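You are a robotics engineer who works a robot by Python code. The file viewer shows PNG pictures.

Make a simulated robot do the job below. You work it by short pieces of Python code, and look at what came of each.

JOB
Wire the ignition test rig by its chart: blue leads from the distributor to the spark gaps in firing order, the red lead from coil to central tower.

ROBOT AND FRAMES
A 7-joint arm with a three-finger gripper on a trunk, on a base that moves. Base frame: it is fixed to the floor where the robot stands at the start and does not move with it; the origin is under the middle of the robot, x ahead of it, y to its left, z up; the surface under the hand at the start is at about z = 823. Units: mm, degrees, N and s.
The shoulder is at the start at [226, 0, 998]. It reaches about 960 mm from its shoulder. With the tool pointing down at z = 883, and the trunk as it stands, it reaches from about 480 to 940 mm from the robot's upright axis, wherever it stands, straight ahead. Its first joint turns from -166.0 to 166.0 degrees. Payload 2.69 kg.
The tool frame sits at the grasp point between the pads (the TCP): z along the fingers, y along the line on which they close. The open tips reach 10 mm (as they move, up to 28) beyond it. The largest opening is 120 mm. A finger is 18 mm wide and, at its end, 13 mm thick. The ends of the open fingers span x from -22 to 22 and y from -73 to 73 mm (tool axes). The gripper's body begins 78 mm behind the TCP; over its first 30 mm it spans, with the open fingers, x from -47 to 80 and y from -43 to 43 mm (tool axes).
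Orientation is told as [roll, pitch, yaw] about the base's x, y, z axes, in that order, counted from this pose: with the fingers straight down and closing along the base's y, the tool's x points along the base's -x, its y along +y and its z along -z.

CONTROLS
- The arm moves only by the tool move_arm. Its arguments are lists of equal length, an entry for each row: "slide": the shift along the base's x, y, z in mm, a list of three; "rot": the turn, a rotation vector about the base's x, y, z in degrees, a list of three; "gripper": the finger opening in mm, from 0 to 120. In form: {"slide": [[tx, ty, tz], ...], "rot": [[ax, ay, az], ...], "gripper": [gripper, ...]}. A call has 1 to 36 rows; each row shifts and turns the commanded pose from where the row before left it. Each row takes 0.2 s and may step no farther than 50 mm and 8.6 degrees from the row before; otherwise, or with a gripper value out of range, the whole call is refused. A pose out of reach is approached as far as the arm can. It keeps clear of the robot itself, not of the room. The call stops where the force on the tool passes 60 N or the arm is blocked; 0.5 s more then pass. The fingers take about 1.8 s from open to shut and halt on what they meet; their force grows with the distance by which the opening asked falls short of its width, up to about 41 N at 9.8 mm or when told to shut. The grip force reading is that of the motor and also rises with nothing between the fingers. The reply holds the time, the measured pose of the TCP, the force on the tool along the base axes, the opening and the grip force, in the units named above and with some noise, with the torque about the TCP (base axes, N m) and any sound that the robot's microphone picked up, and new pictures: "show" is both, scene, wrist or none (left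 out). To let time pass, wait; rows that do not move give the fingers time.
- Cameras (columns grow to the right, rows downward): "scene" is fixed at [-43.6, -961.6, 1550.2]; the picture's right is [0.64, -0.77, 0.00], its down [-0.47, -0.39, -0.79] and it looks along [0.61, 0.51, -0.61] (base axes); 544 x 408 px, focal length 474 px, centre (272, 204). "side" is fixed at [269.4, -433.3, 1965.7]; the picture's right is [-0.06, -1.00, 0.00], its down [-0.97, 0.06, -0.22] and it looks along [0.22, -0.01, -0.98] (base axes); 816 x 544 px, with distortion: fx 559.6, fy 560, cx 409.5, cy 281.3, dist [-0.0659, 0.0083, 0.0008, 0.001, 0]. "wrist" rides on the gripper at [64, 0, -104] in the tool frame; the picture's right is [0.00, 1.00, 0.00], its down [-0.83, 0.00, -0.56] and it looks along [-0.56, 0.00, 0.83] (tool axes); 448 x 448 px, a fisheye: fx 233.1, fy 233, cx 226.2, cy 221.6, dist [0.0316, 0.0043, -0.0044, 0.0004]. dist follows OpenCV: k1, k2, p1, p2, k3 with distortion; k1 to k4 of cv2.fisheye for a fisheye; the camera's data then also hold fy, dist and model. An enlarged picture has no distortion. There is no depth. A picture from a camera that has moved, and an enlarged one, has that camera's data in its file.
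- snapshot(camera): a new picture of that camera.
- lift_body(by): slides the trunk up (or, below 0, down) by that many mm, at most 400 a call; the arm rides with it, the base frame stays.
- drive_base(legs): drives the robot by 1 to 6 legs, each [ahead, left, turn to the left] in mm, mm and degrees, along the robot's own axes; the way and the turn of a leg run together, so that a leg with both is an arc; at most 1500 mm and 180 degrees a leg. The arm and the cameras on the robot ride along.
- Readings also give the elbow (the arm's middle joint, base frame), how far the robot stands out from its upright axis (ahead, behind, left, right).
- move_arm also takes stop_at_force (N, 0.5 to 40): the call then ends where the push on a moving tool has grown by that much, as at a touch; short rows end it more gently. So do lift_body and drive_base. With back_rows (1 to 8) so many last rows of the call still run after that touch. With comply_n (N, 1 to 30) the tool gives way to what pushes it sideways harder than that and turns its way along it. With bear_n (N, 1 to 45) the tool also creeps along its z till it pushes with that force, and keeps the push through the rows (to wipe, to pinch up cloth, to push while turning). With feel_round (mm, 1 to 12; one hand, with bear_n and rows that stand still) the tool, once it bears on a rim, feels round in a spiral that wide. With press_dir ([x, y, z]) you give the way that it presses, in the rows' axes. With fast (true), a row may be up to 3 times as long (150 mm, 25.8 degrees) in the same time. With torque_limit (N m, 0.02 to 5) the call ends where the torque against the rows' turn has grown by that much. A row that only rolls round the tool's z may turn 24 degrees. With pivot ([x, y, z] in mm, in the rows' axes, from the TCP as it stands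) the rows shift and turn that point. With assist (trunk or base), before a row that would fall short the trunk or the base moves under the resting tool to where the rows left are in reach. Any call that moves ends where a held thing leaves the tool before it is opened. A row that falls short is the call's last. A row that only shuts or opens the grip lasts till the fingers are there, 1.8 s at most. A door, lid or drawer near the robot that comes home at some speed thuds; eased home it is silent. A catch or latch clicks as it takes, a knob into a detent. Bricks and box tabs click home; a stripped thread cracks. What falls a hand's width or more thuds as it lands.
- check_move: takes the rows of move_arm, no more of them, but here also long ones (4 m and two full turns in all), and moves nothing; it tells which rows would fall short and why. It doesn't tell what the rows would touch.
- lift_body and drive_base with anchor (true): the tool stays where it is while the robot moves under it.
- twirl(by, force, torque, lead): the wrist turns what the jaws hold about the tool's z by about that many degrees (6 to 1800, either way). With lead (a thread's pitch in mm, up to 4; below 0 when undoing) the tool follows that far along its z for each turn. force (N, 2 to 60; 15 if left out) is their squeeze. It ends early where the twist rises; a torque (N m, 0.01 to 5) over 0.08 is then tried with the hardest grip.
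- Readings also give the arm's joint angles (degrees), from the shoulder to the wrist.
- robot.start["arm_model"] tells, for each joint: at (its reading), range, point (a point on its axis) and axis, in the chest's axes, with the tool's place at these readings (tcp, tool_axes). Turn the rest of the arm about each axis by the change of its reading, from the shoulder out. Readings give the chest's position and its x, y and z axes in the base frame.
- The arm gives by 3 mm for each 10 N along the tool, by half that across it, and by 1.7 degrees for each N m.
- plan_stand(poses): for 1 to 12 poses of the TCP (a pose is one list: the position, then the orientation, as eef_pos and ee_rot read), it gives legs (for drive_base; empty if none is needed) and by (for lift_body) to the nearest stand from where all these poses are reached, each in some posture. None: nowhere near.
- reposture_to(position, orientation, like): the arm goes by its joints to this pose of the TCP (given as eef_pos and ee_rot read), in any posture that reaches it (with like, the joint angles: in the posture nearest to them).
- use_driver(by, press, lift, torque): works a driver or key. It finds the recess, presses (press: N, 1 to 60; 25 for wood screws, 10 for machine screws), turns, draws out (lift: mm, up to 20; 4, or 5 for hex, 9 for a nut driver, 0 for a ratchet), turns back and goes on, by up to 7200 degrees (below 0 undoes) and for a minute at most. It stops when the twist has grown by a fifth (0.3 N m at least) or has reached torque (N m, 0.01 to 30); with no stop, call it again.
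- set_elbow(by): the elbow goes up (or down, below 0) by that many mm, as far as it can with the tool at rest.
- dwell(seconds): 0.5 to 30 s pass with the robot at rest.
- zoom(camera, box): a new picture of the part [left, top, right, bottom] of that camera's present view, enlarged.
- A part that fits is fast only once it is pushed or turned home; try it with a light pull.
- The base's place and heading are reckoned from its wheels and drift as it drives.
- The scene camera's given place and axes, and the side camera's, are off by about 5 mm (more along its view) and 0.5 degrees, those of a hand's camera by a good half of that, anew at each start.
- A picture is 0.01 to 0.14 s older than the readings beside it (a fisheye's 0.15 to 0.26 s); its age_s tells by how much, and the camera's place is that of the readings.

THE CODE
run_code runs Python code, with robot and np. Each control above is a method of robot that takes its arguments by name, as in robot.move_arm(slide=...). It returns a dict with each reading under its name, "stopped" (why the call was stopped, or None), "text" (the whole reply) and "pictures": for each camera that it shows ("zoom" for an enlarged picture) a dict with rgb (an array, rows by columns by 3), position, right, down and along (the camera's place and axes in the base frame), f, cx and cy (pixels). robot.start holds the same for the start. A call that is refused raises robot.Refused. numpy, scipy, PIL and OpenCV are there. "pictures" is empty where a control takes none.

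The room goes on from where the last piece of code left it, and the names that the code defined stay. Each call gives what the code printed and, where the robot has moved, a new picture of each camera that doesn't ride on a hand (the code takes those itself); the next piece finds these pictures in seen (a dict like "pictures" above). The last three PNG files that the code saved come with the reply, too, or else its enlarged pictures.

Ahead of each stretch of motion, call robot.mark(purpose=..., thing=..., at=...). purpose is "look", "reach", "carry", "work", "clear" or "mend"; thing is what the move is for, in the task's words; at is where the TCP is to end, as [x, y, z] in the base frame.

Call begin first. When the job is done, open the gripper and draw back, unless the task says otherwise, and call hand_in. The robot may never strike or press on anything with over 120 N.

Request:
begin()

```text
The code runs in /workdir/runs/start0.
clock: 0.0
eef_pos: [452.9, -223.0, 1092.3]
ee_rot: [0.0, 0.1, 0.2]
force: [-0.2, -0.1, 0.0]
torque: [-0.01, -0.02, -0.01]
opening: 119.9
gripper_force: 0.0
joint angles: [-24.6, 117.7, 51.2, 112.6, 47.0, 109.5, 74.3]
elbow: [520.3, 105.8, 1185.2]
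trunk travel left (down, up): [-575.0, 38.0]
robot x, y, heading: [2.6, -0.8, -0.1]
stands out: [592.0, 306.0, 306.0, 306.0]
chest position: [125.3, 0.4, 996.9]
chest axes: [[1.0, 0.0, 0.0], [0.0, 1.0, 0.0], [0.0, 0.0, 1.0]]
at 0 s; pictures: scene, side
```

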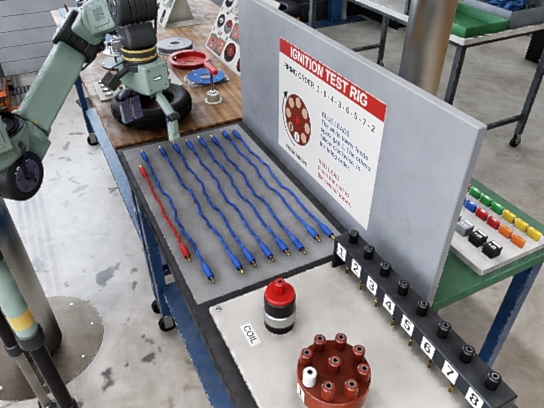

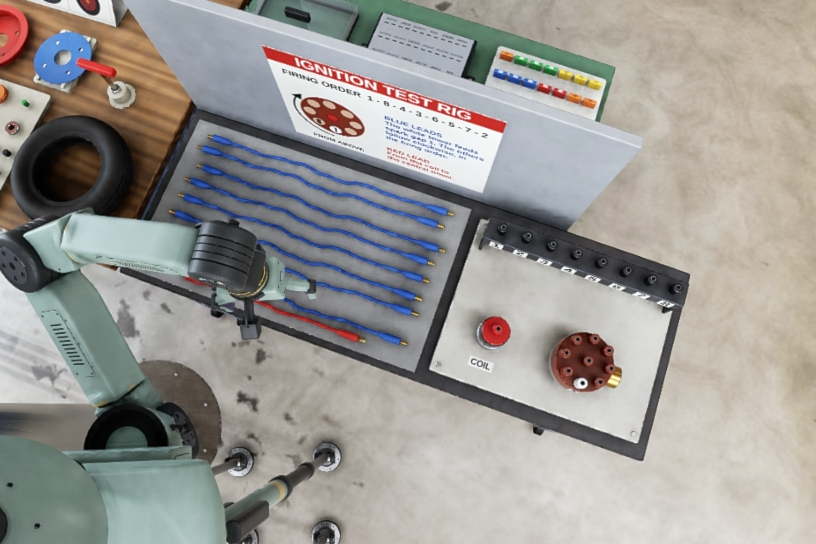

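```python
print(robot.start.keys())
for k,v in robot.start.items():
    if k not in('pictures',): print(k, v)
for k,v in robot.start['pictures'].items():
    print(k, {a:(b if a!='rgb' else b.shape) for a,b in v.items()})
z=robot.zoom(camera='scene', box=[260,30,400,230])
z2=robot.zoom(camera='side', box=[250,40,520,200])
z3=robot.zoom(camera='side', box=[420,200,700,450])
```

```text
dict_keys(['stopped', 'text', 'clock', 'eef_pos', 'ee_rot', 'force', 'torque', 'opening', 'gripper_force', 'joint angles', 'elbow', 'trunk travel left (down, up)', 'robot x, y, heading', 'stands out', 'chest position', 'chest axes', 'pictures', 'arm_model'])
stopped None
text clock: 0.0
eef_pos: [452.9, -223.0, 1092.3]
ee_rot: [0.0, 0.1, 0.2]
force: [-0.2, -0.1, 0.0]
torque: [-0.01, -0.02, -0.01]
opening: 119.9
gripper_force: 0.0
joint angles: [-24.6, 117.7, 51.2, 112.6, 47.0, 109.5, 74.3]
elbow: [520.3, 105.8, 1185.2]
trunk travel left (down, up): [-575.0, 38.0]
robot x, y, heading: [2.6, -0.8, -0.1]
stands out: [592.0, 306.0, 306.0, 306.0]
chest position: [125.3, 0.4, 996.9]
chest axes: [[1.0, 0.0, 0.0], [0.0, 1.0, 0.0], [0.0, 0.0, 1.0]]
clock 0.0
eef_pos [452.9, -223.0, 1092.3]
ee_rot [0.0, 0.1, 0.2]
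force [-0.2, -0.1, 0.0]
torque [-0.01, -0.02, -0.01]
opening 119.9
gripper_force 0.0
joint angles [-24.6, 117.7, 51.2, 112.6, 47.0, 109.5, 74.3]
elbow [520.3, 105.8, 1185.2]
trunk travel left (down, up) [-575.0, 38.0]
robot x, y, heading [2.6, -0.8, -0.1]
stands out [592.0, 306.0, 306.0, 306.0]
chest position [125.3, 0.4, 996.9]
chest axes [[1.0, 0.0, 0.0], [0.0, 1.0, 0.0], [0.0, 0.0, 1.0]]
arm_model {'at': [-24.61, 117.74, 51.15, 112.61, 46.98, 109.46, 74.34], 'range': [[-164.0, 164.0], [-66.0, 124.0], [-147.0, 147.0], [2.0, 147.0], [-164.0, 164.0], [-115.0, 115.0], [-172.0, 172.0]], 'point': [[100.0, 0.0, 100.0], [100.0, 0.0, 0.0], [186.9, 39.8, 50.3], [391.8, 103.4, 187.1], [389.4, -0.4, 248.3], [327.0, -222.6, 329.9], [326.9, -222.6, 259.9]], 'axis': [[0.0, 0.0, -1.0], [0.4164, -0.9092, 0.0], [0.8047, 0.3686, 0.4654], [0.5908, -0.4194, -0.6893], [-0.255, -0.9076, 0.3336], [0.9627, -0.2706, -0.0001], [-0.0003, -0.0005, -1.0]], 'slides': [False, False, False, False, False, False, False], 'tcp': [326.9, -222.7, 94.5], 'tool_axes': [[-1.0, 0.0007, 0.0003], [0.0007, 1.0, -0.0005], [-0.0003, -0.0005, -1.0]]}
scene {'position': array([ -43.6, -961.6, 1550.2]), 'right': array([ 0.6409, -0.7676,  0.    ]), 'down': array([-0.4697, -0.3922, -0.7909]), 'along': array([ 0.6071,  0.5069, -0.6119]), 'f': 473.8, 'cx': 272.0, 'cy': 204.0, 'age_s': 0.082, 'rgb': (408, 544, 3)}
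wrist {'position': array([ 388. , -222.6, 1196.2]), 'right': array([-0.0043,  1.    , -0.0011]), 'down': array([0.8316, 0.0042, 0.5553]), 'along': array([ 0.5553,  0.0015, -0.8316]), 'f': 233.1, 'cx': 226.2, 'cy': 221.6, 'fy': 233.0, 'dist': array([ 0.0316,  0.0043, -0.0044,  0.0004]), 'model': 'fisheye', 'age_s': 0.205, 'rgb': (448, 448, 3)}
side {'position': array([ 269.4, -433.3, 1965.7]), 'right': array([-0.0646, -0.9979,  0.    ]), 'down': array([-0.9743,  0.0631, -0.2164]), 'along': array([ 0.2159, -0.014 , -0.9763]), 'f': 559.6, 'cx': 409.5, 'cy': 281.3, 'fy': 560.0, 'dist': array([-0.0659,  0.0083,  0.0008,  0.001 ,  0.    ]), 'model': 'radial', 'age_s': 0.093, 'rgb': (544, 816, 3)}
at 0 s; pictures: 002_zoom.png, 003_zoom.png, 004_zoom.png
```

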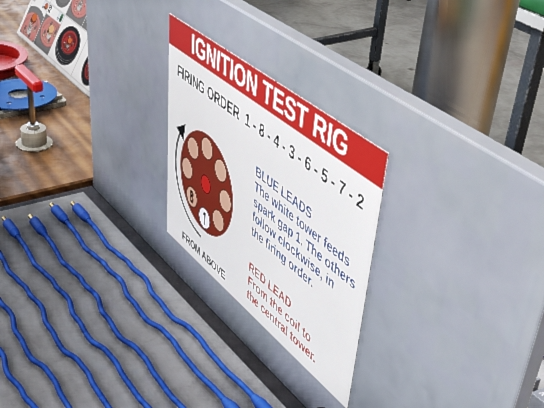

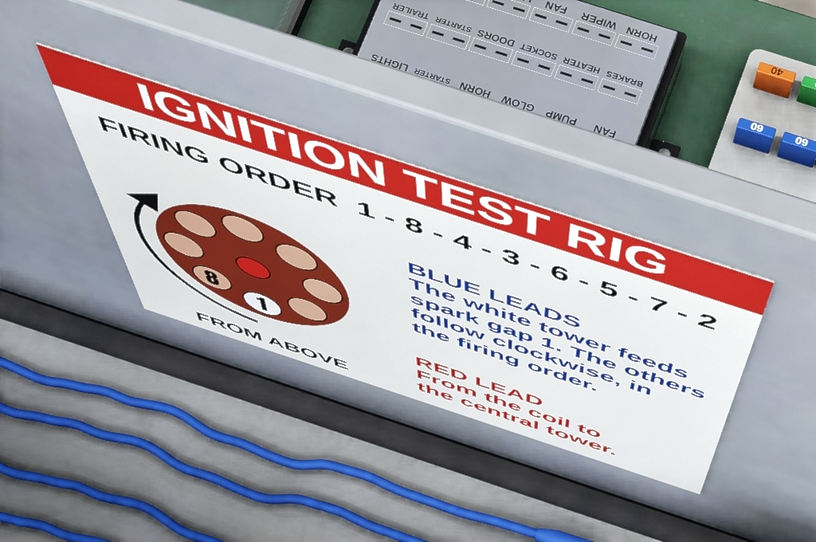

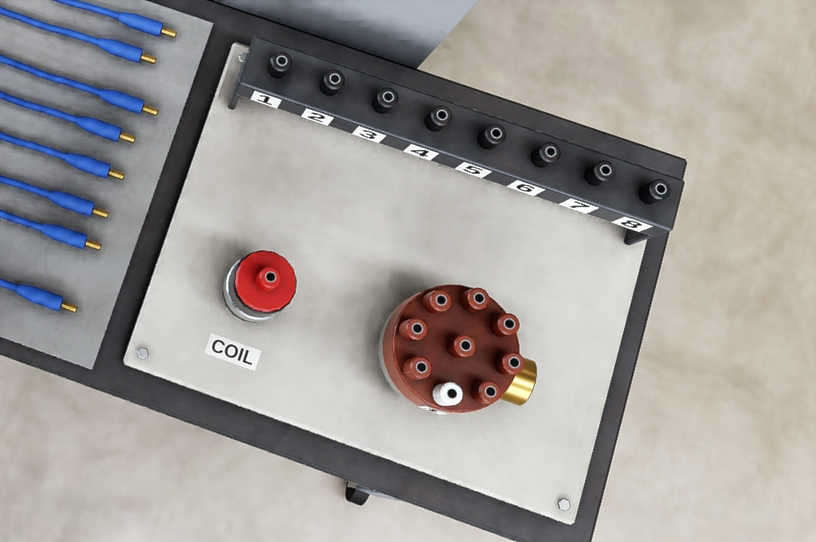

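```python
from PIL import Image
import cv2
def save(p,name,s=1):
    im=Image.fromarray(p['rgb'])
    if s!=1: im=im.resize((int(im.width*s),int(im.height*s)),Image.LANCZOS)
    im.save(name)
Z={}
def zoom(cam,box,name=None,s=1):
    r=robot.zoom(camera=cam,box=box)
    p=r['pictures']['zoom']
    if name: 
        Z[name]=p; save(p,name+'.png',s)
    return p
a=zoom('side',[330,190,480,370],'ends_r')
b=zoom('side',[140,120,280,300],'ends_l')
c=zoom('scene',[170,200,350,310],'ends_sc')
for p in (a,b,c): print({k:(v if k!='rgb' else v.shape) for k,v in p.items()})
```

```text
{'position': array([ 269.4, -433.3, 1965.7]), 'right': array([-0.0646, -0.9979,  0.    ]), 'down': array([-0.9743,  0.0631, -0.2164]), 'along': array([ 0.2159, -0.014 , -0.9763]), 'f': 1680.3, 'cx': 421.5, 'cy': 274.9, 'age_s': 0.093, 'rgb': (542, 816, 3)}
{'position': array([ 269.4, -433.3, 1965.7]), 'right': array([-0.0646, -0.9979,  0.    ]), 'down': array([-0.9743,  0.0631, -0.2164]), 'along': array([ 0.2159, -0.014 , -0.9763]), 'f': 1648.9, 'cx': 1005.9, 'cy': 486.2, 'age_s': 0.093, 'rgb': (542, 816, 3)}
{'position': array([ -43.6, -961.6, 1550.2]), 'right': array([ 0.6409, -0.7676,  0.    ]), 'down': array([-0.4697, -0.3922, -0.7909]), 'along': array([ 0.6071,  0.5069, -0.6119]), 'f': 1431.9, 'cx': 308.3, 'cy': 49.9, 'age_s': 0.082, 'rgb': (408, 544, 3)}
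at 0 s; pictures: ends_r.png, ends_l.png, ends_sc.png
```

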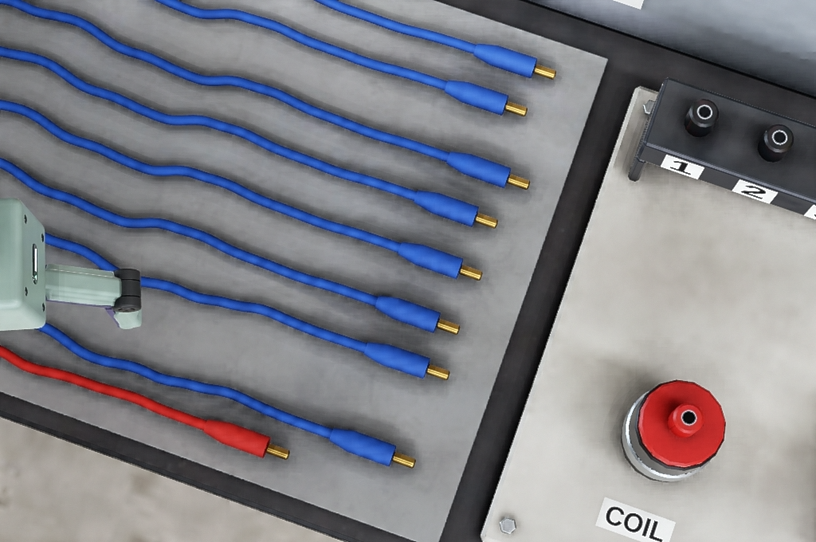

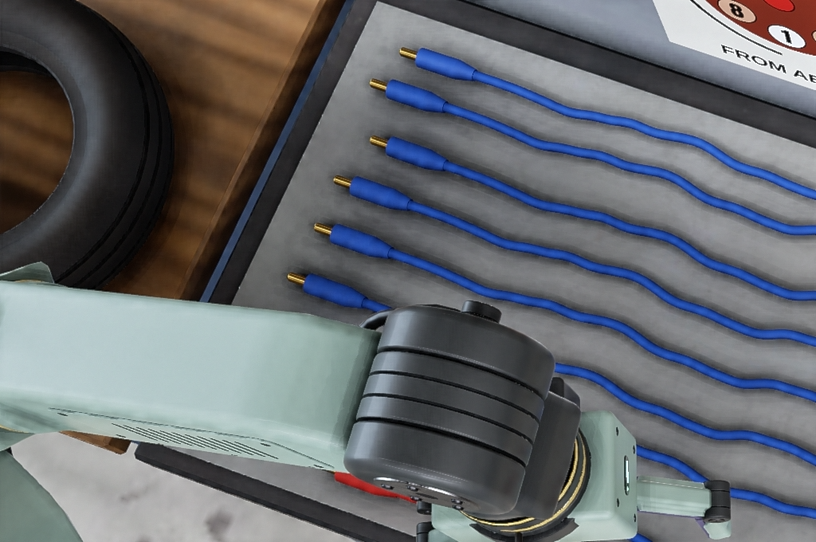

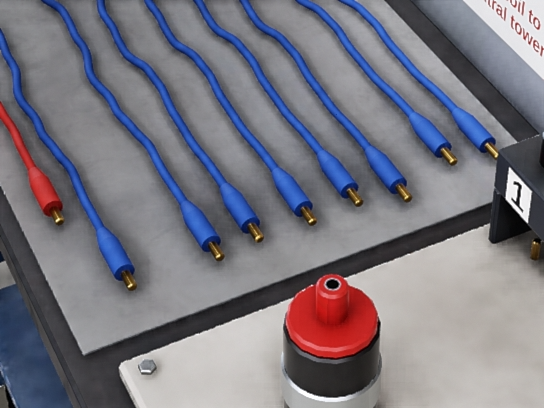

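```python
a=zoom('scene',[280,318,400,408],'dist_sc',1.6)
b=zoom('side',[530,320,650,400],'dist_sd')
save(robot.start['pictures']['wrist'],'w0.png',2)
```

```text
at 0 s; pictures: dist_sc.png, dist_sd.png, w0.png
```

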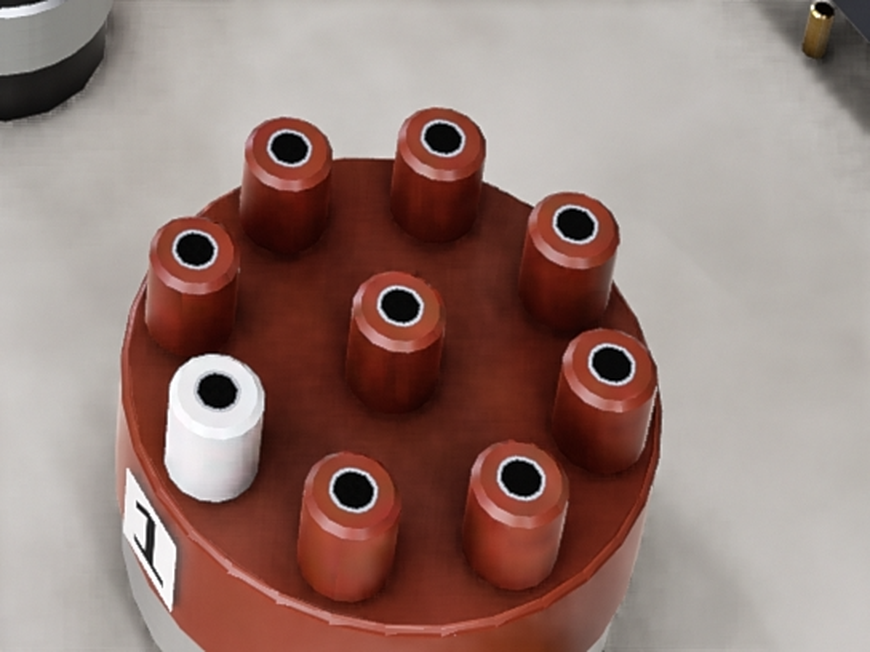

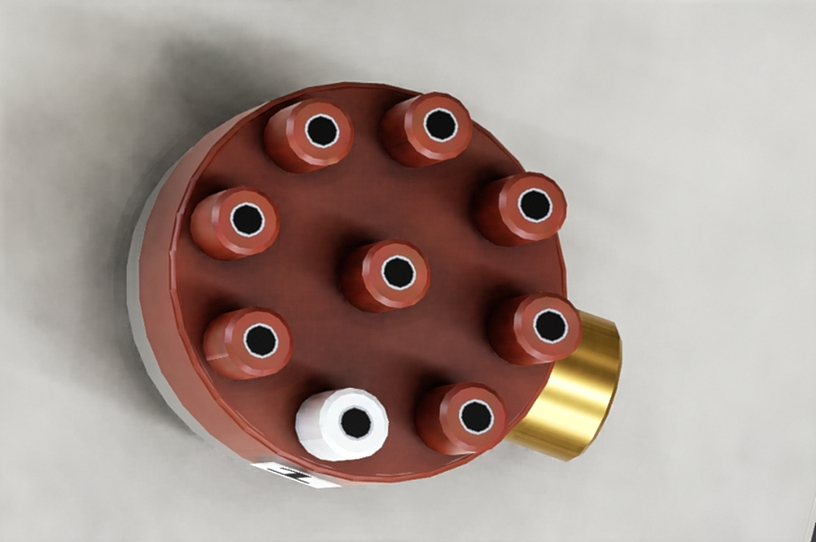

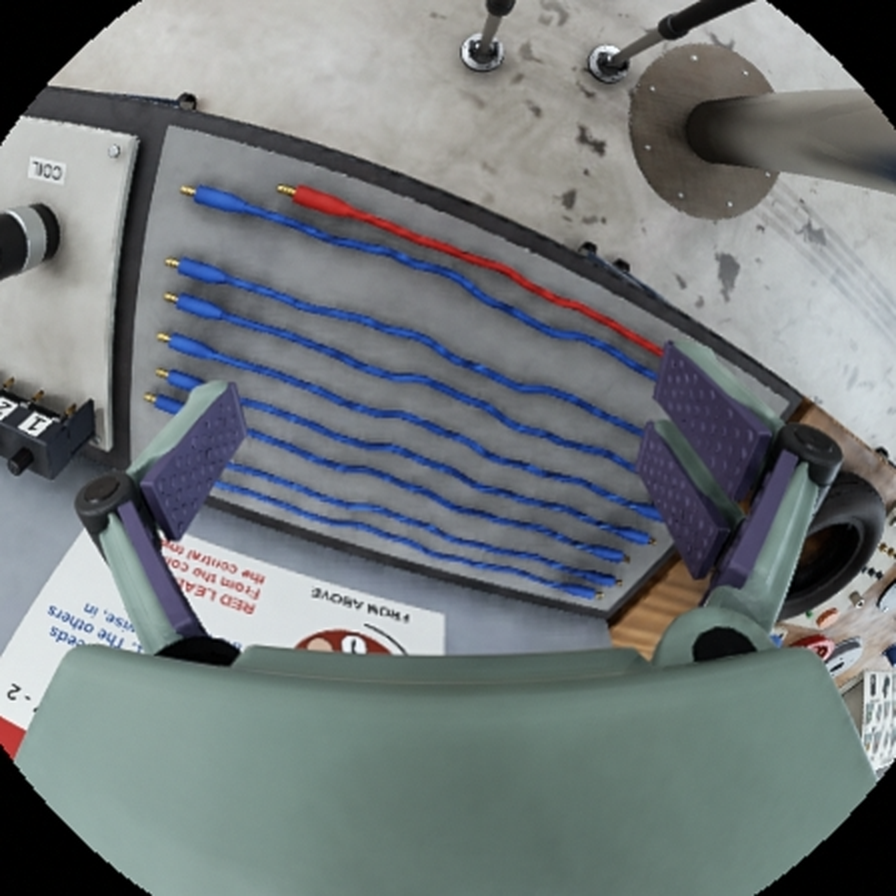

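```python
a=zoom('scene',[320,220,430,320],'gap_sc1',1.6)
a=zoom('scene',[400,300,520,408],'gap_sc2',1.6)
b=zoom('side',[470,205,700,330],'gap_sd')
```

```text
at 0 s; pictures: gap_sc1.png, gap_sc2.png, gap_sd.png
```

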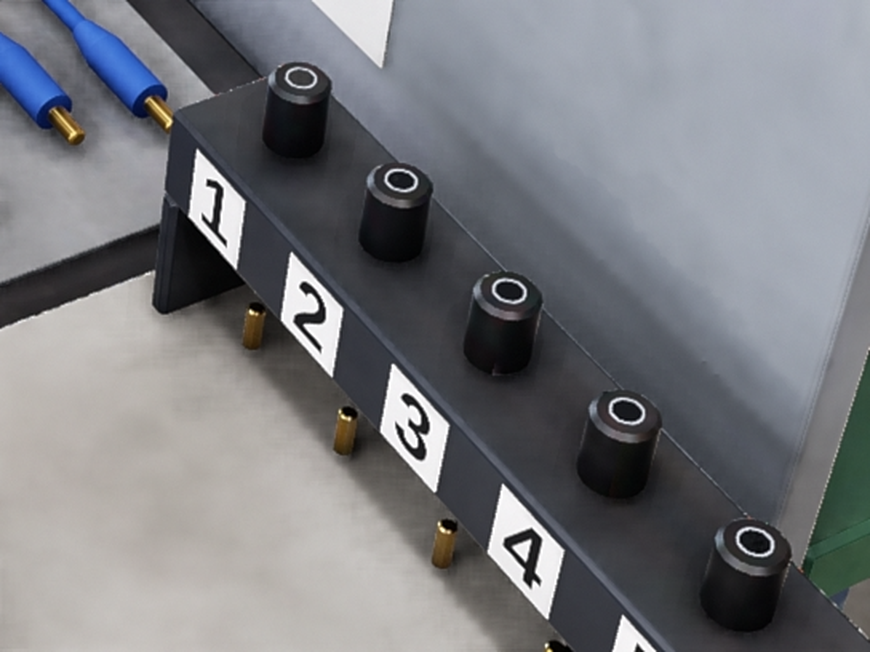

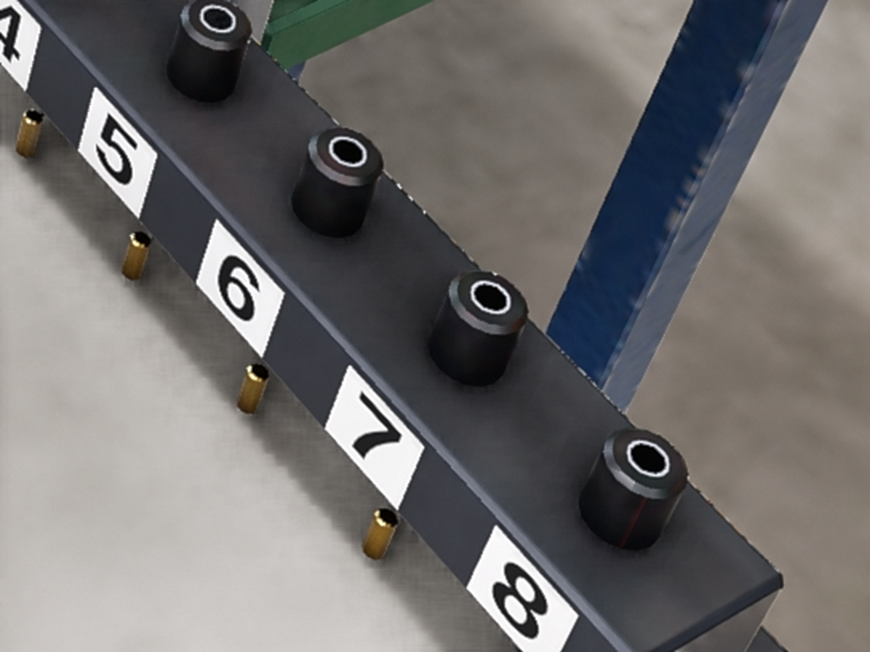

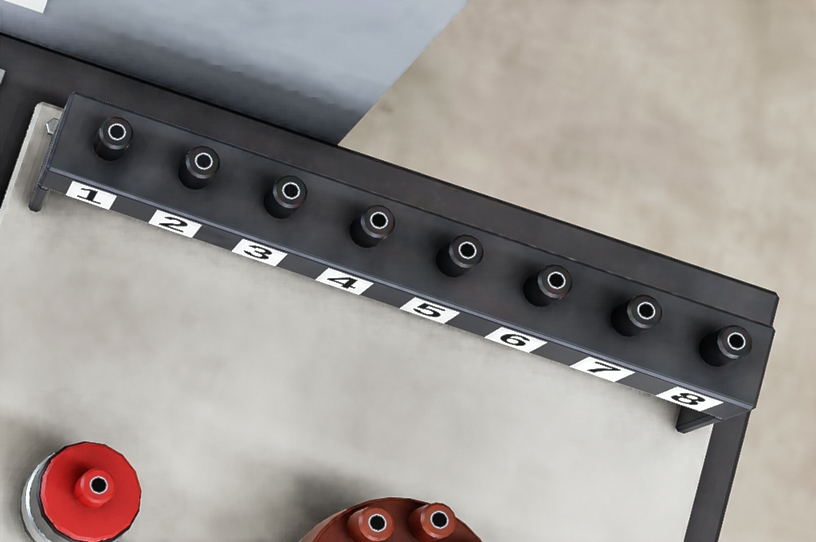

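```python
def ray(p,u,v):
    f=p['f']; fy=p.get('fy',f)
    x=(u-p['cx'])/f; y=(v-p['cy'])/fy
    m=p.get('model')
    if m=='fisheye':
        K=np.array([[f,0,p['cx']],[0,fy,p['cy']],[0,0,1.]])
        thd=np.hypot(x,y); k=p['dist']; th=thd
        for _ in range(20):
            th=thd/(1+k[0]*th**2+k[1]*th**4+k[2]*th**6+k[3]*th**8)
        s=np.sin(th)/max(thd,1e-9)
        d=x*s*np.array(p['right'])+y*s*np.array(p['down'])+np.cos(th)*np.array(p['along'])
    else:
        if m=='radial':
            K=np.array([[f,0,p['cx']],[0,fy,p['cy']],[0,0,1.]])
            x,y=cv2.undistortPoints(np.array([[[u,v]]],float),K,np.array(p['dist']))[0,0]
        d=x*np.array(p['right'])+y*np.array(p['down'])+np.array(p['along'])
    return np.array(p['position'],float), d/np.linalg.norm(d)
def proj(p,X):
    d=np.array(X,float)-p['position']
    x,y,z=d@p['right'],d@p['down'],d@p['along']
    f=p['f']; fy=p.get('fy',f); m=p.get('model')
    if m=='fisheye':
        r=np.hypot(x,y); th=np.arctan2(r,z); k=p['dist']
        thd=th*(1+k[0]*th**2+k[1]*th**4+k[2]*th**6+k[3]*th**8)
        return np.array([p['cx']+f*thd*x/r,p['cy']+fy*thd*y/r])
    x/=z;y/=z
    if m=='radial':
        k1,k2,p1,p2,k3=p['dist']; r2=x*x+y*y; s=1+k1*r2+k2*r2*r2+k3*r2**3
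        x,y=x*s+2*p1*x*y+p2*(r2+2*x*x), y*s+p1*(r2+2*y*y)+2*p2*x*y
    return np.array([p['cx']+f*x,p['cy']+fy*y])
def tri(rays):
    A=np.zeros((3,3));b=np.zeros(3)
    for o,d in rays:
        M=np.eye(3)-np.outer(d,d);A+=M;b+=M@o
    X=np.linalg.solve(A,b)
    return X,[round(float(np.linalg.norm(np.cross(X-o,d))),2) for o,d in rays]
def onz(r,z):
    o,d=r; return o+d*(z-o[2])/d[2]
def dark_center(p,u,v,R):
    g=p['rgb'].astype(float).max(2)
    u0,v0=int(round(u)),int(round(v))
    sub=g[v0-R:v0+R+1,u0-R:u0+R+1]
    from scipy import ndimage as ni
    c=np.median(sub[R-1:R+2,R-1:R+2])
    m=sub<c+35
    lab,n=ni.label(m); mm=lab==lab[R,R]
    yy,xx=np.nonzero(mm)
    return u0-R+xx.mean(), v0-R+yy.mean(), mm.sum()
np.set_printoptions(precision=1,suppress=True,linewidth=160)
# clockwise from above: white first
sd={'T1':(356,423),'T8':(261,341),'T4':(247,219),'T3':(322,131),'T6':(440,125),'T5':(535,205),'T7':(550,326),'T2':(476,416),'TC':(398,272)}
sc={'T1':(217,390),'T8':(194,249),'T4':(289,147),'T3':(443,138),'T6':(574,224),'T5':(611,363),'T7':(521,478),'T2':(353,490),'TC':(400,305)}
S={};OBS={}
for k in sd:
    a=dark_center(Z['dist_sd'],*sd[k],22); b=dark_center(Z['dist_sc'],sc[k][0]/1.6,sc[k][1]/1.6,18)
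    OBS[k]=[(Z['dist_sd'],a[0],a[1]),(Z['dist_sc'],b[0],b[1])]
    X,e=tri([ray(*o) for o in OBS[k]]); S[k]=X
    print(k,X,e,np.array(a),np.array(b))
gs={1:(117,132),2:(204,161),3:(291,190),4:(378,220),5:(467,250),6:(556,280),7:(646,311),8:(736,342)}
gc={1:('gap_sc1',301,77),2:('gap_sc1',401,180),3:('gap_sc1',508,291),4:('gap_sc1',626,411),5:('gap_sc1',755,542),6:('gap_sc2',347,151),7:('gap_sc2',490,297),8:('gap_sc2',648,458)}
for k in gs:
    OBS['G%d'%k]=[(Z['gap_sd'],*gs[k]),(Z[gc[k][0]],gc[k][1]/1.6-0.2,gc[k][2]/1.6-0.2)]
    X,e=tri([ray(*o) for o in OBS['G%d'%k]]); S['G%d'%k]=X; print(k,X,e)
OBS['C']=[(Z['ends_r'],689,417),(Z['ends_sc'],332,284)]
X,e=tri([ray(*o) for o in OBS['C']]); S['C']=X; print('coil',X,e)
tips_sd=[(289,455),(415,463),(449,375),(459,329),(481,276),(497,224),(529,185),(527,112),(555,75)]
tips_sc=[(59,221),(132,287),(219,258),(260,239),(312,221),(359,203),(407,198),(452,162)]
for a,b in zip(tips_sd,tips_sc):
    print(tri([ray(Z['ends_r'],*a),ray(Z['ends_sc'],*b)]))
```

```text
T1 [ 289.3 -751.   941.9] [2.84, 2.84] [355.4 422.5 620. ] [135.5 244.3 372. ]
T8 [ 312.9 -728.1  941.8] [2.82, 2.82] [260.4 340.2 611. ] [121.6 155.7 328. ]
T4 [ 345.8 -728.6  941.9] [2.76, 2.76] [247.  219.2 590. ] [180.5  92.3 302. ]
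T3 [ 368.6 -752.2  942.1] [2.74, 2.74] [321.7 130.4 582. ] [276.5  86.  300. ]
T6 [ 368.1 -785.1  942.2] [2.75, 2.75] [440.2 124.5 584. ] [359.3 139.9 323. ]
T5 [ 344.5 -808.   942.2] [2.77, 2.77] [534.8 204.7 590. ] [382.1 227.6 365. ]
T7 [ 311.6 -807.6  942.2] [2.83, 2.83] [550.1 325.6 608. ] [325.5 298.9 399. ]
T2 [ 288.8 -783.9  942. ] [2.85, 2.85] [475.9 416.4 618. ] [220.5 306.2 401. ]
TC [ 328.7 -768.1  942. ] [2.81, 2.81] [398.2 272.3 596. ] [249.9 191.1 342. ]
1 [ 592.  -636.8  942.4] [2.47, 2.47]
2 [ 572.2 -682.8  942.3] [2.36, 2.36]
3 [ 552.5 -728.5  942.1] [2.16, 2.16]
4 [ 532.7 -774.2  942. ] [2.47, 2.47]
5 [ 512.6 -820.3  942.5] [2.53, 2.53]
6 [ 492.7 -866.   942.8] [2.5, 2.5]
7 [ 472.4 -911.8  943.4] [2.62, 2.62]
8 [ 452.3 -957.5  943.8] [2.83, 2.83]
coil [ 398.2 -607.4  941.8] [2.45, 2.45]
(array([ 404. , -353.1,  827.5]), [2.21, 2.21])
(array([ 393.1, -438. ,  826.7]), [2.2, 2.2])
(array([ 451.5, -465. ,  826.4]), [1.86, 1.86])
(array([ 483.4, -474.4,  826.2]), [2.26, 2.26])
(array([ 519.4, -492.2,  827.9]), [2.26, 2.26])
(array([ 555.9, -506.1,  827.2]), [2.26, 2.26])
(array([ 582.1, -530.3,  828. ]), [1.85, 1.85])
(array([ 635.4, -532.9,  827.7]), [1.48, 1.48])
at 0 s; pictures: none, as the robot has not moved
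```

```python
import time
a=zoom('wrist',[290,150,430,320],'fing2',1.8)
b=zoom('wrist',[20,170,160,340],'fing1',1.8)
c=zoom('side',[340,290,440,356],'plug_sd')
print({k:(v if k!='rgb' else v.shape) for k,v in a.items()})
print({k:(v if k!='rgb' else v.shape) for k,v in c.items()})
```

```text
{'position': array([ 388. , -222.6, 1196.2]), 'right': array([-0.,  1., -0.]), 'down': array([0.8, 0. , 0.6]), 'along': array([ 0.6,  0. , -0.8]), 'f': 438.9, 'cx': -110.6, 'cy': 184.2, 'age_s': 0.205, 'rgb': (448, 448, 3)}
{'position': array([ 269.4, -433.3, 1965.7]), 'right': array([-0.1, -1. ,  0. ]), 'down': array([-1. ,  0.1, -0.2]), 'along': array([ 0.2, -0. , -1. ]), 'f': 4559.6, 'cx': 567.4, 'cy': -69.3, 'age_s': 0.093, 'rgb': (542, 816, 3)}
at 0 s; pictures: fing2.png, fing1.png, plug_sd.png
```

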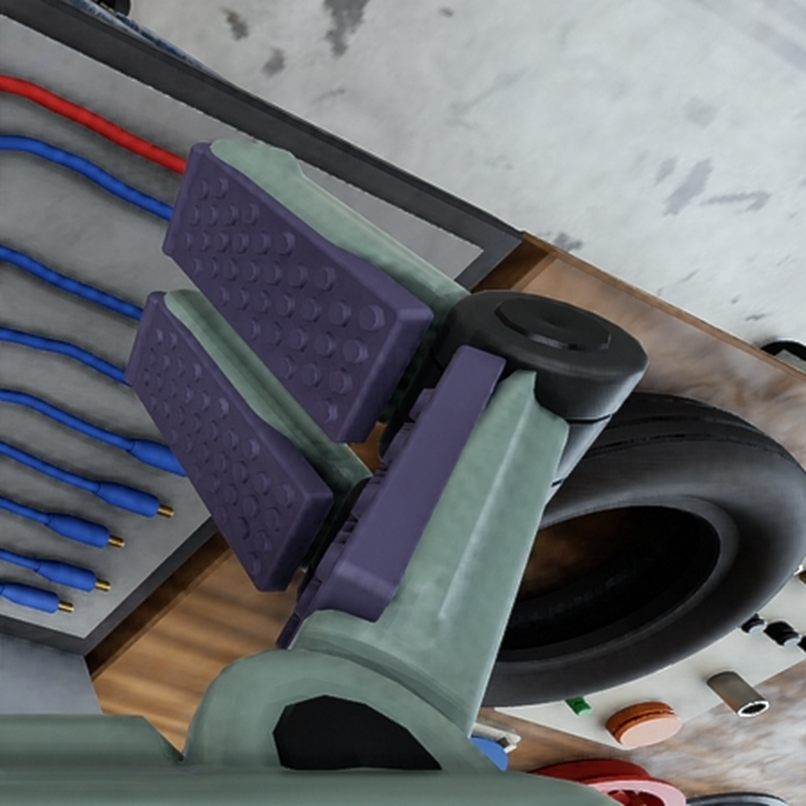

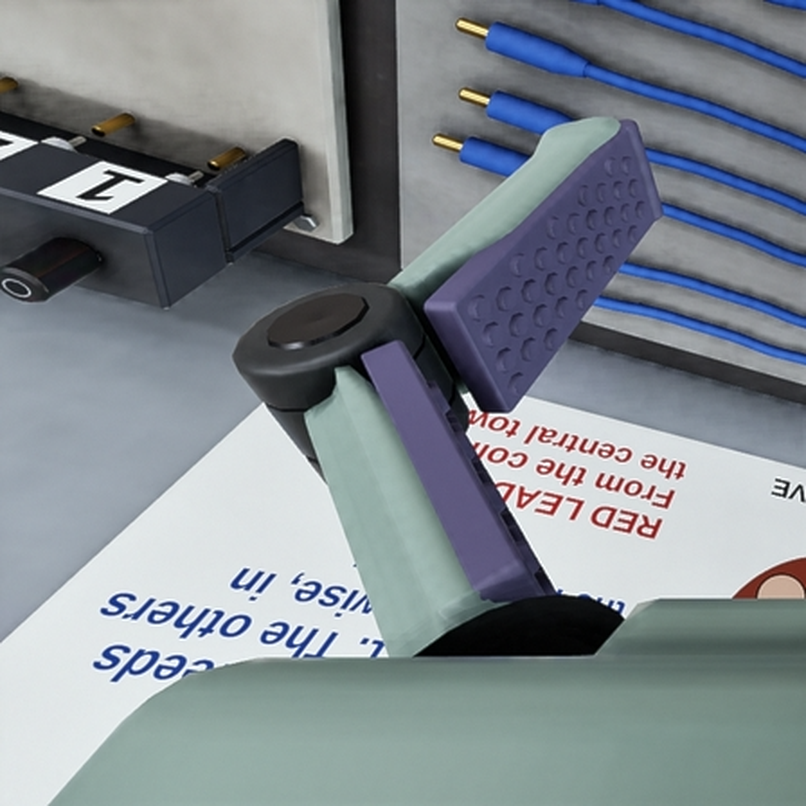

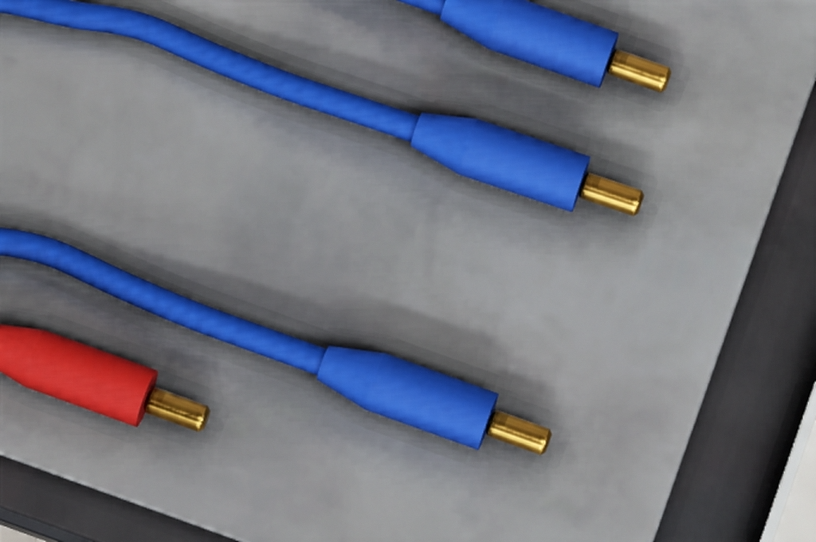

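```python
a=zoom('scene',[60,0,240,160],'hand_sc',1.8)
b=zoom('side',[160,200,340,350],'hand_sd')
c=zoom('side',[0,250,440,544],'base_sd')
```

```text
at 0 s; pictures: hand_sc.png, hand_sd.png, base_sd.png
```

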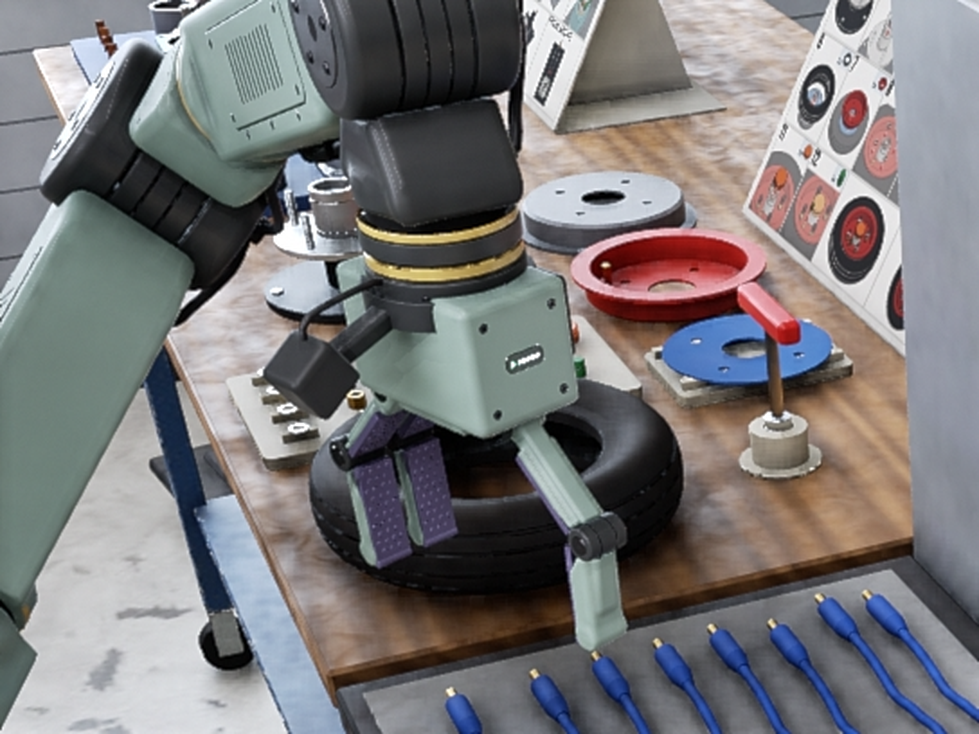

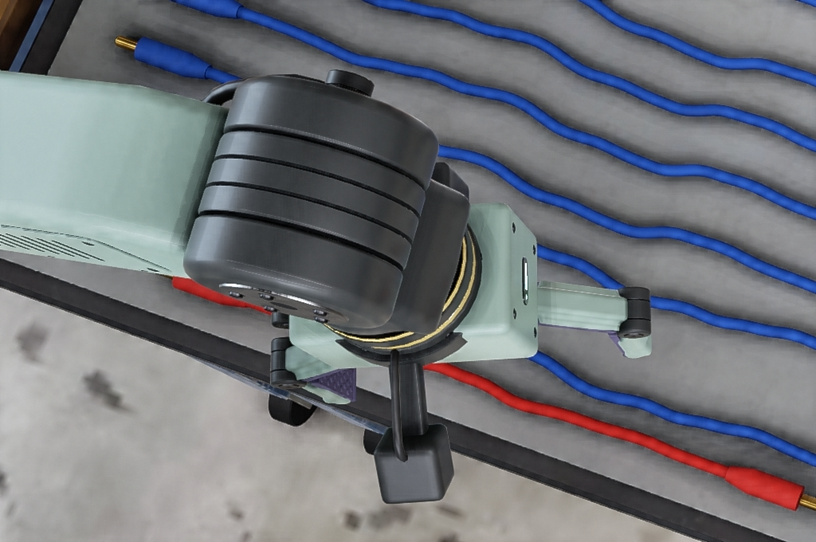

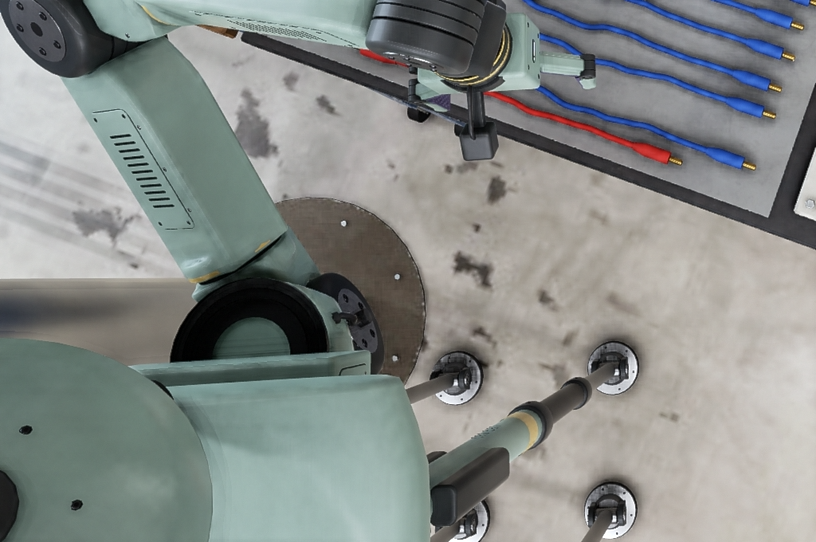

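```python
from scipy.spatial.transform import Rotation as Rot
R0=np.diag([-1.,1,-1])
def Rof(rpy): return Rot.from_euler('xyz',rpy,degrees=True).as_matrix()@R0
def rpyof(R): return Rot.from_matrix(R@R0.T).as_euler('xyz',degrees=True)
st=robot.start
P=np.array(st['eef_pos']);R=Rof(st['ee_rot'])
def tool_ray(p,u,v,P,R):
    o,d=ray(p,u,v); return R.T@(o-P),R.T@d
def ony(r,y): o,d=r; return o+d*(y-o[1])/d[1]
for nm,pts,y in (('fing1',[(633,122),(662,212),(507,410),(447,305)],-60),('fing2',[(190,148),(163,250),(335,440),(402,315),(148,295),(126,375),(258,588),(305,505)],60)):
    for u,v in pts: print(nm,ony(tool_ray(Z[nm],u/1.8,v/1.8,P,R),y))
D=S['TC'].copy()
e2=S['G1']-S['G8'];e2[2]=0;e2/=np.linalg.norm(e2);e1=np.array([e2[1],-e2[0],0]);ez=np.array([0,0,1.])
print(e1.round(4).tolist(),np.degrees(np.arctan2(e1[1],e1[0])))
def T(X): X=np.array(X)-[D[0],D[1],0]; return np.array([X@e1,X@e2,X[2]])
def W(t): return np.array([D[0],D[1],0])+t[0]*e1+t[1]*e2+t[2]*ez
for k in S: print(k,T(S[k]))
sd0=st['pictures']['side'];sc0=st['pictures']['scene']
print('board top right',T(tri([ray(sd0,641,140),ray(sc0,484,126)])[0]),tri([ray(sd0,641,140),ray(sc0,484,126)])[1])
print('chart TL',T(tri([ray(sd0,262,45),ray(sc0,280,38)])[0]))
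print('chart TR',T(tri([ray(sd0,506,122),ray(sc0,387,105)])[0]))
print('chart BR',T(tri([ray(sd0,482,194),ray(sc0,367,229)])[0]))
for nm,uv,z in (('mat FR',(415,372),823),('mat BR',(471,207),823),('mat BL',(199,119),823),('table FR',(644,460),820),('table BR',(690,275),820),('table FL',(121,271),820),('plate FL',(430,369),830),('plate FR',(637,443),830),('board foot R',(568,231),820)):
    print(nm,T(onz(ray(sd0,*uv),z)))
print('pillar plate edge',onz(ray(Z['base_sd'],425,305),0),onz(ray(Z['base_sd'],310,197),0), 'feet',[onz(ray(Z['base_sd'],*uv),0) for uv in((458,378),(613,368),(610,510))])
print('robot',T([0,0,0]))
for a in tips_sd: print('R tip',T(onz(ray(Z['ends_r'],*a),828)))
for a in [(400,51),(370,83),(370,139),(334,179),(314,227),(288,277)]: print('L tip',T(onz(ray(Z['ends_l'],*a),828)))
```

```text
fing1 [ 12.1 -60.    5.2]
fing1 [ -5.  -60.    5.6]
fing1 [ -3.3 -60.  -40.7]
fing1 [ 13.1 -60.  -41.1]
fing2 [21.2 60.  12.2]
fing2 [ 4.  60.  11.5]
fing2 [  6.2  60.  -37.5]
fing2 [ 23.  60. -38.]
fing2 [-5.  60.  12.1]
fing2 [-21.9  60.   11.8]
fing2 [-19.7  60.  -37. ]
fing2 [ -3.7  60.  -37.8]
[0.9168, -0.3994, 0.0] -23.539893044637637
T1 [-42.9  -0.1 941.9]
T8 [-30.4  30.4 941.8]
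T4 [ -0.1  43.  941.9]
T3 [ 30.3  30.5 942.1]
T6 [ 42.9   0.1 942.2]
T5 [ 30.4 -30.3 942.2]
T7 [  0.1 -43.  942.2]
T2 [-30.3 -30.5 942. ]
TC [  0.   0. 942.]
G1 [188.9 225.5 942.4]
G2 [189.2 175.4 942.3]
G3 [189.3 125.7 942.1]
G4 [189.4  75.9 942. ]
G5 [189.5  25.6 942.5]
G6 [189.5 -24.3 942.8]
G7 [189.1 -74.4 943.4]
G8 [ 188.9 -124.2  943.8]
C [ -0.5 175.1 941.8]
board top right [ 288.5   88.9 1214.9] [2.42, 2.42]
chart TL [ 275.3  709.8 1160.8]
chart TR [ 274.   286.9 1165.8]
chart BR [270.2 285.3 871.4]
mat FR [-122.7  295.1  823. ]
mat BR [249.7 300.  823. ]
mat BL [243.2 948.1 823. ]
table FR [-133.1 -192.7  820. ]
table BR [ 267.1 -189.   820. ]
table FL [-137.9  959.9  820. ]
plate FL [-107.2  268.6  830. ]
plate FR [-106.8 -166.4  830. ]
board foot R [270.7  86.3 820. ]
pillar plate edge [254.6 218.8   0. ] [478.2 448.8   0. ] feet [array([114.7, 154.6,   0. ]), array([ 113.9, -141.8,    0. ]), array([-138.6, -128. ,    0. ])]
robot [-608.1  572.9    0. ]
R tip [-98.9 410.8 828. ]
R tip [-75.1 328.7 828. ]
R tip [-10.5 327.3 828. ]
R tip [ 22.  331.6 828. ]
R tip [ 62.4 329.7 828. ]
R tip [101.2 331.6 828. ]
R tip [135.5 319.8 828. ]
R tip [185.7 338.6 828. ]
R tip [218.6 328.8 828. ]
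L tip [209.5 910.1 828. ]
L tip [178.2 920.5 828. ]
L tip [137.1 901.7 828. ]
L tip [ 99.2 913.4 828. ]
L tip [ 60.1 911.3 828. ]
L tip [ 18.5 912.7 828. ]
at 0 s; pictures: none, as the robot has not moved
```

```python
am=st['arm_model']
Q0=np.array(am['at']);QR=np.array(am['range']);AP=np.array(am['point']);AX=np.array(am['axis']);AX/=np.linalg.norm(AX,axis=1)[:,None]
TCP0=np.array(am['tcp']);TA0=np.array(am['tool_axes']).T
def rodr(a,t):
    K=np.array([[0,-a[2],a[1]],[a[2],0,-a[0]],[-a[1],a[0],0]]);return np.eye(3)+np.sin(t)*K+(1-np.cos(t))*K@K
def fk(q):
    Rm=np.eye(3);t=np.zeros(3);pts=[];axs=[]
    for i in range(7):
        pts.append(Rm@AP[i]+t);axs.append(Rm@AX[i])
        Ri=rodr(AX[i],np.radians(q[i]-Q0[i]))
        t=t+Rm@(AP[i]-Ri@AP[i]);Rm=Rm@Ri
    return Rm@TCP0+t,Rm@TA0,np.array(pts),np.array(axs)
QM=QR.mean(1);QH=(QR[:,1]-QR[:,0])/2
def ik(p,Rt,q,it=60,ns=0.3):
    q=np.array(q,float)
    for i in range(it):
        x,Rx,pts,axs=fk(q)
        e=np.r_[(p-x)/300,Rot.from_matrix(Rt@Rx.T).as_rotvec()]
        J=np.vstack([np.cross(axs,x-pts).T/300,axs.T])
        Ji=J.T@np.linalg.inv(J@J.T+1e-3*np.eye(6))
        u=(q-QM)/QH; g=-u**7
        dq=Ji@e+(ns if i<it-8 else 0)*(np.eye(7)-np.linalg.pinv(J)@J)@g
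        m=np.abs(dq).max()
        if m>0.3:dq*=0.3/m
        q=np.clip(q+np.degrees(dq),QR[:,0],QR[:,1])
    x,Rx,pts,axs=fk(q)
    err=np.linalg.norm(p-x)+300*np.linalg.norm(Rot.from_matrix(Rt@Rx.T).as_rotvec())
    return q,err,pts
np.set_printoptions(precision=1,suppress=True,linewidth=170)
for q in ([0,90,0,2,0,0,0],[0,110,0,60,0,50,0]):
    x,Rx,pts,axs=fk(q);print(x,Rx.round(2).tolist());print(pts)
# tool frames in table axes
def R_ins(yaw,al=10):
    a=np.radians(al);y=np.radians(yaw);h=np.array([np.cos(y),np.sin(y),0])
    z=np.cos(a)*h-np.sin(a)*ez;x=np.cos(a)*ez+np.sin(a)*h
    return np.column_stack([x,np.cross(z,x),z])
def R_pick(pd,al=10):
    a=np.radians(al);p=np.array([np.cos(np.radians(pd)),np.sin(np.radians(pd)),0])
    z=-np.cos(a)*ez+np.sin(a)*p;x=-np.cos(a)*p-np.sin(a)*ez
    return np.column_stack([x,np.cross(z,x),z])
print(R_ins(0),R_pick(-90))
```

```text
[1056.3    0.1   20.8] [[0.03, -0.0, 1.0], [-0.0, 1.0, 0.0], [-1.0, -0.0, 0.03]]
[[100.    0.  100. ]
 [100.    0.    0. ]
 [208.   -0.    0. ]
 [460.   -0.1  35.3]
 [576.4  -0.    4. ]
 [821.   -0.   12.6]
 [891.    0.1  15. ]]
[372.1   0.1 685. ] [[0.77, 0.0, -0.64], [0.0, 1.0, 0.0], [0.64, -0.0, 0.77]]
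[[100.    0.  100. ]
 [100.    0.    0. ]
 [201.5  -0.   37. ]
 [426.2  -0.1 156.3]
 [481.   -0.  263.6]
 [523.5  -0.  504.7]
 [478.5   0.1 558.3]]
[[ 0.2  0.   1. ]
 [ 0.  -1.   0. ]
 [ 1.   0.  -0.2]] [[-0.   1.   0. ]
 [ 1.   0.  -0.2]
 [-0.2  0.  -1. ]]
at 0 s; pictures: none, as the robot has not moved
```

```python
def Rz(d): return Rot.from_euler('z',d,degrees=True).as_matrix()
def to_chest(stand,p,Rm):
    x,y,h,zc=stand;Rh=Rz(h);c=np.array([x,y,zc])+Rh@np.array([123,0,0])
    return Rh.T@(p-c),Rh.T@Rm,c,Rh
def ins_pose(k,yaw,up=0):
    Rm=R_ins(yaw);s=T(S[k]);return s+[0,0,23+up]-22*Rm[:,2],Rm
def pick_pose(a,b,pd,up=0):
    Rm=R_pick(pd);return np.array([a,b,828+up])-22*Rm[:,2],Rm
tour=[pick_pose(135,360,-90),ins_pose('G6',0),pick_pose(140,400,90),ins_pose('T6',0),pick_pose(62,360,-90),ins_pose('G4',-10),pick_pose(218,360,-90),ins_pose('G3',-10),pick_pose(190,520,90),ins_pose('T3',0),
 pick_pose(-10,360,-90),ins_pose('T7',0),pick_pose(-20,400,90),ins_pose('G7',30),pick_pose(-99,440,-90),ins_pose('C',0),pick_pose(-70,430,90),ins_pose('G8',20),pick_pose(22,360,-90),ins_pose('G1',-30),pick_pose(100,620,90),ins_pose('T1',0)]
def simtour(stand,seed,tour,verbose=False,n=5):
    p,Rm,c,Rh=to_chest(stand,*tour[0]);q,err,pts=ik(p,Rm,seed,80)
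    worst=0;mx=0;zel=1e9
    for i in range(len(tour)-1):
        (p0,Ra),(p1,Rb)=tour[i],tour[i+1];rv=Rot.from_matrix(Rb@Ra.T).as_rotvec()
        for t in np.linspace(0,1,n+1)[1:]:
            pp=p0+(p1-p0)*t+ez*100*np.sin(np.pi*t);Rr=Rot.from_rotvec(rv*t).as_matrix()@Ra
            p,Rm,c,Rh=to_chest(stand,pp,Rr);q,err,pts=ik(p,Rm,q,18)
            worst=max(worst,err);mx=max(mx,np.abs((q-QM)/QH)[[0,1,2,4,5,6]].max());el=Rh@pts[3]+c;zel=min(zel,el[2])
            if worst>40 and not verbose: return worst,mx,zel
        if verbose: print(i+1,q,round(err,1),'elbow',el)
    return worst,mx,zel
seeds={'L':[-50,110,100,70,70,80,0],'Lf':[-50,110,100,70,-110,-80,0],'R':[50,110,-100,70,-70,80,0],'Rf':[50,110,-100,70,110,-80,0]}
t0=time.time()
for nm in seeds:
  for stand in [(-620,300,0,1030),(-680,250,0,1030),(-620,150,0,1030),(-600,450,-20,1030),(-640,100,20,1030)]:
    print(nm,stand,np.round(simtour(stand,seeds[nm],tour),2).tolist())
print(time.time()-t0)
```

```text
L (-620, 300, 0, 1030) [47.72, 1.0, 1057.34]
L (-680, 250, 0, 1030) [51.33, 1.0, 1066.32]
L (-620, 150, 0, 1030) [61.53, 0.99, 1064.32]
L (-600, 450, -20, 1030) [53.59, 1.0, 1056.79]
L (-640, 100, 20, 1030) [72.82, 1.0, 1021.89]
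Lf (-620, 300, 0, 1030) [177.72, 1.0, 1079.35]
Lf (-680, 250, 0, 1030) [97.13, 1.0, 1063.85]
Lf (-620, 150, 0, 1030) [137.61, 1.0, 1068.46]
Lf (-600, 450, -20, 1030) [131.49, 1.0, 1087.27]
Lf (-640, 100, 20, 1030) [132.44, 1.0, 1062.56]
R (-620, 300, 0, 1030) [75.86, 1.0, 774.08]
R (-680, 250, 0, 1030) [68.97, 1.0, 861.06]
R (-620, 150, 0, 1030) [61.49, 0.91, 816.72]
R (-600, 450, -20, 1030) [174.16, 1.0, 818.51]
R (-640, 100, 20, 1030) [79.03, 1.0, 828.15]
Rf (-620, 300, 0, 1030) [177.71, 1.0, 749.54]
Rf (-680, 250, 0, 1030) [97.2, 1.0, 749.79]
Rf (-620, 150, 0, 1030) [42.11, 1.0, 1082.47]
Rf (-600, 450, -20, 1030) [131.48, 1.0, 791.19]
Rf (-640, 100, 20, 1030) [132.44, 1.0, 726.94]
12.212846994400024
at 0 s; pictures: none, as the robot has not moved
```

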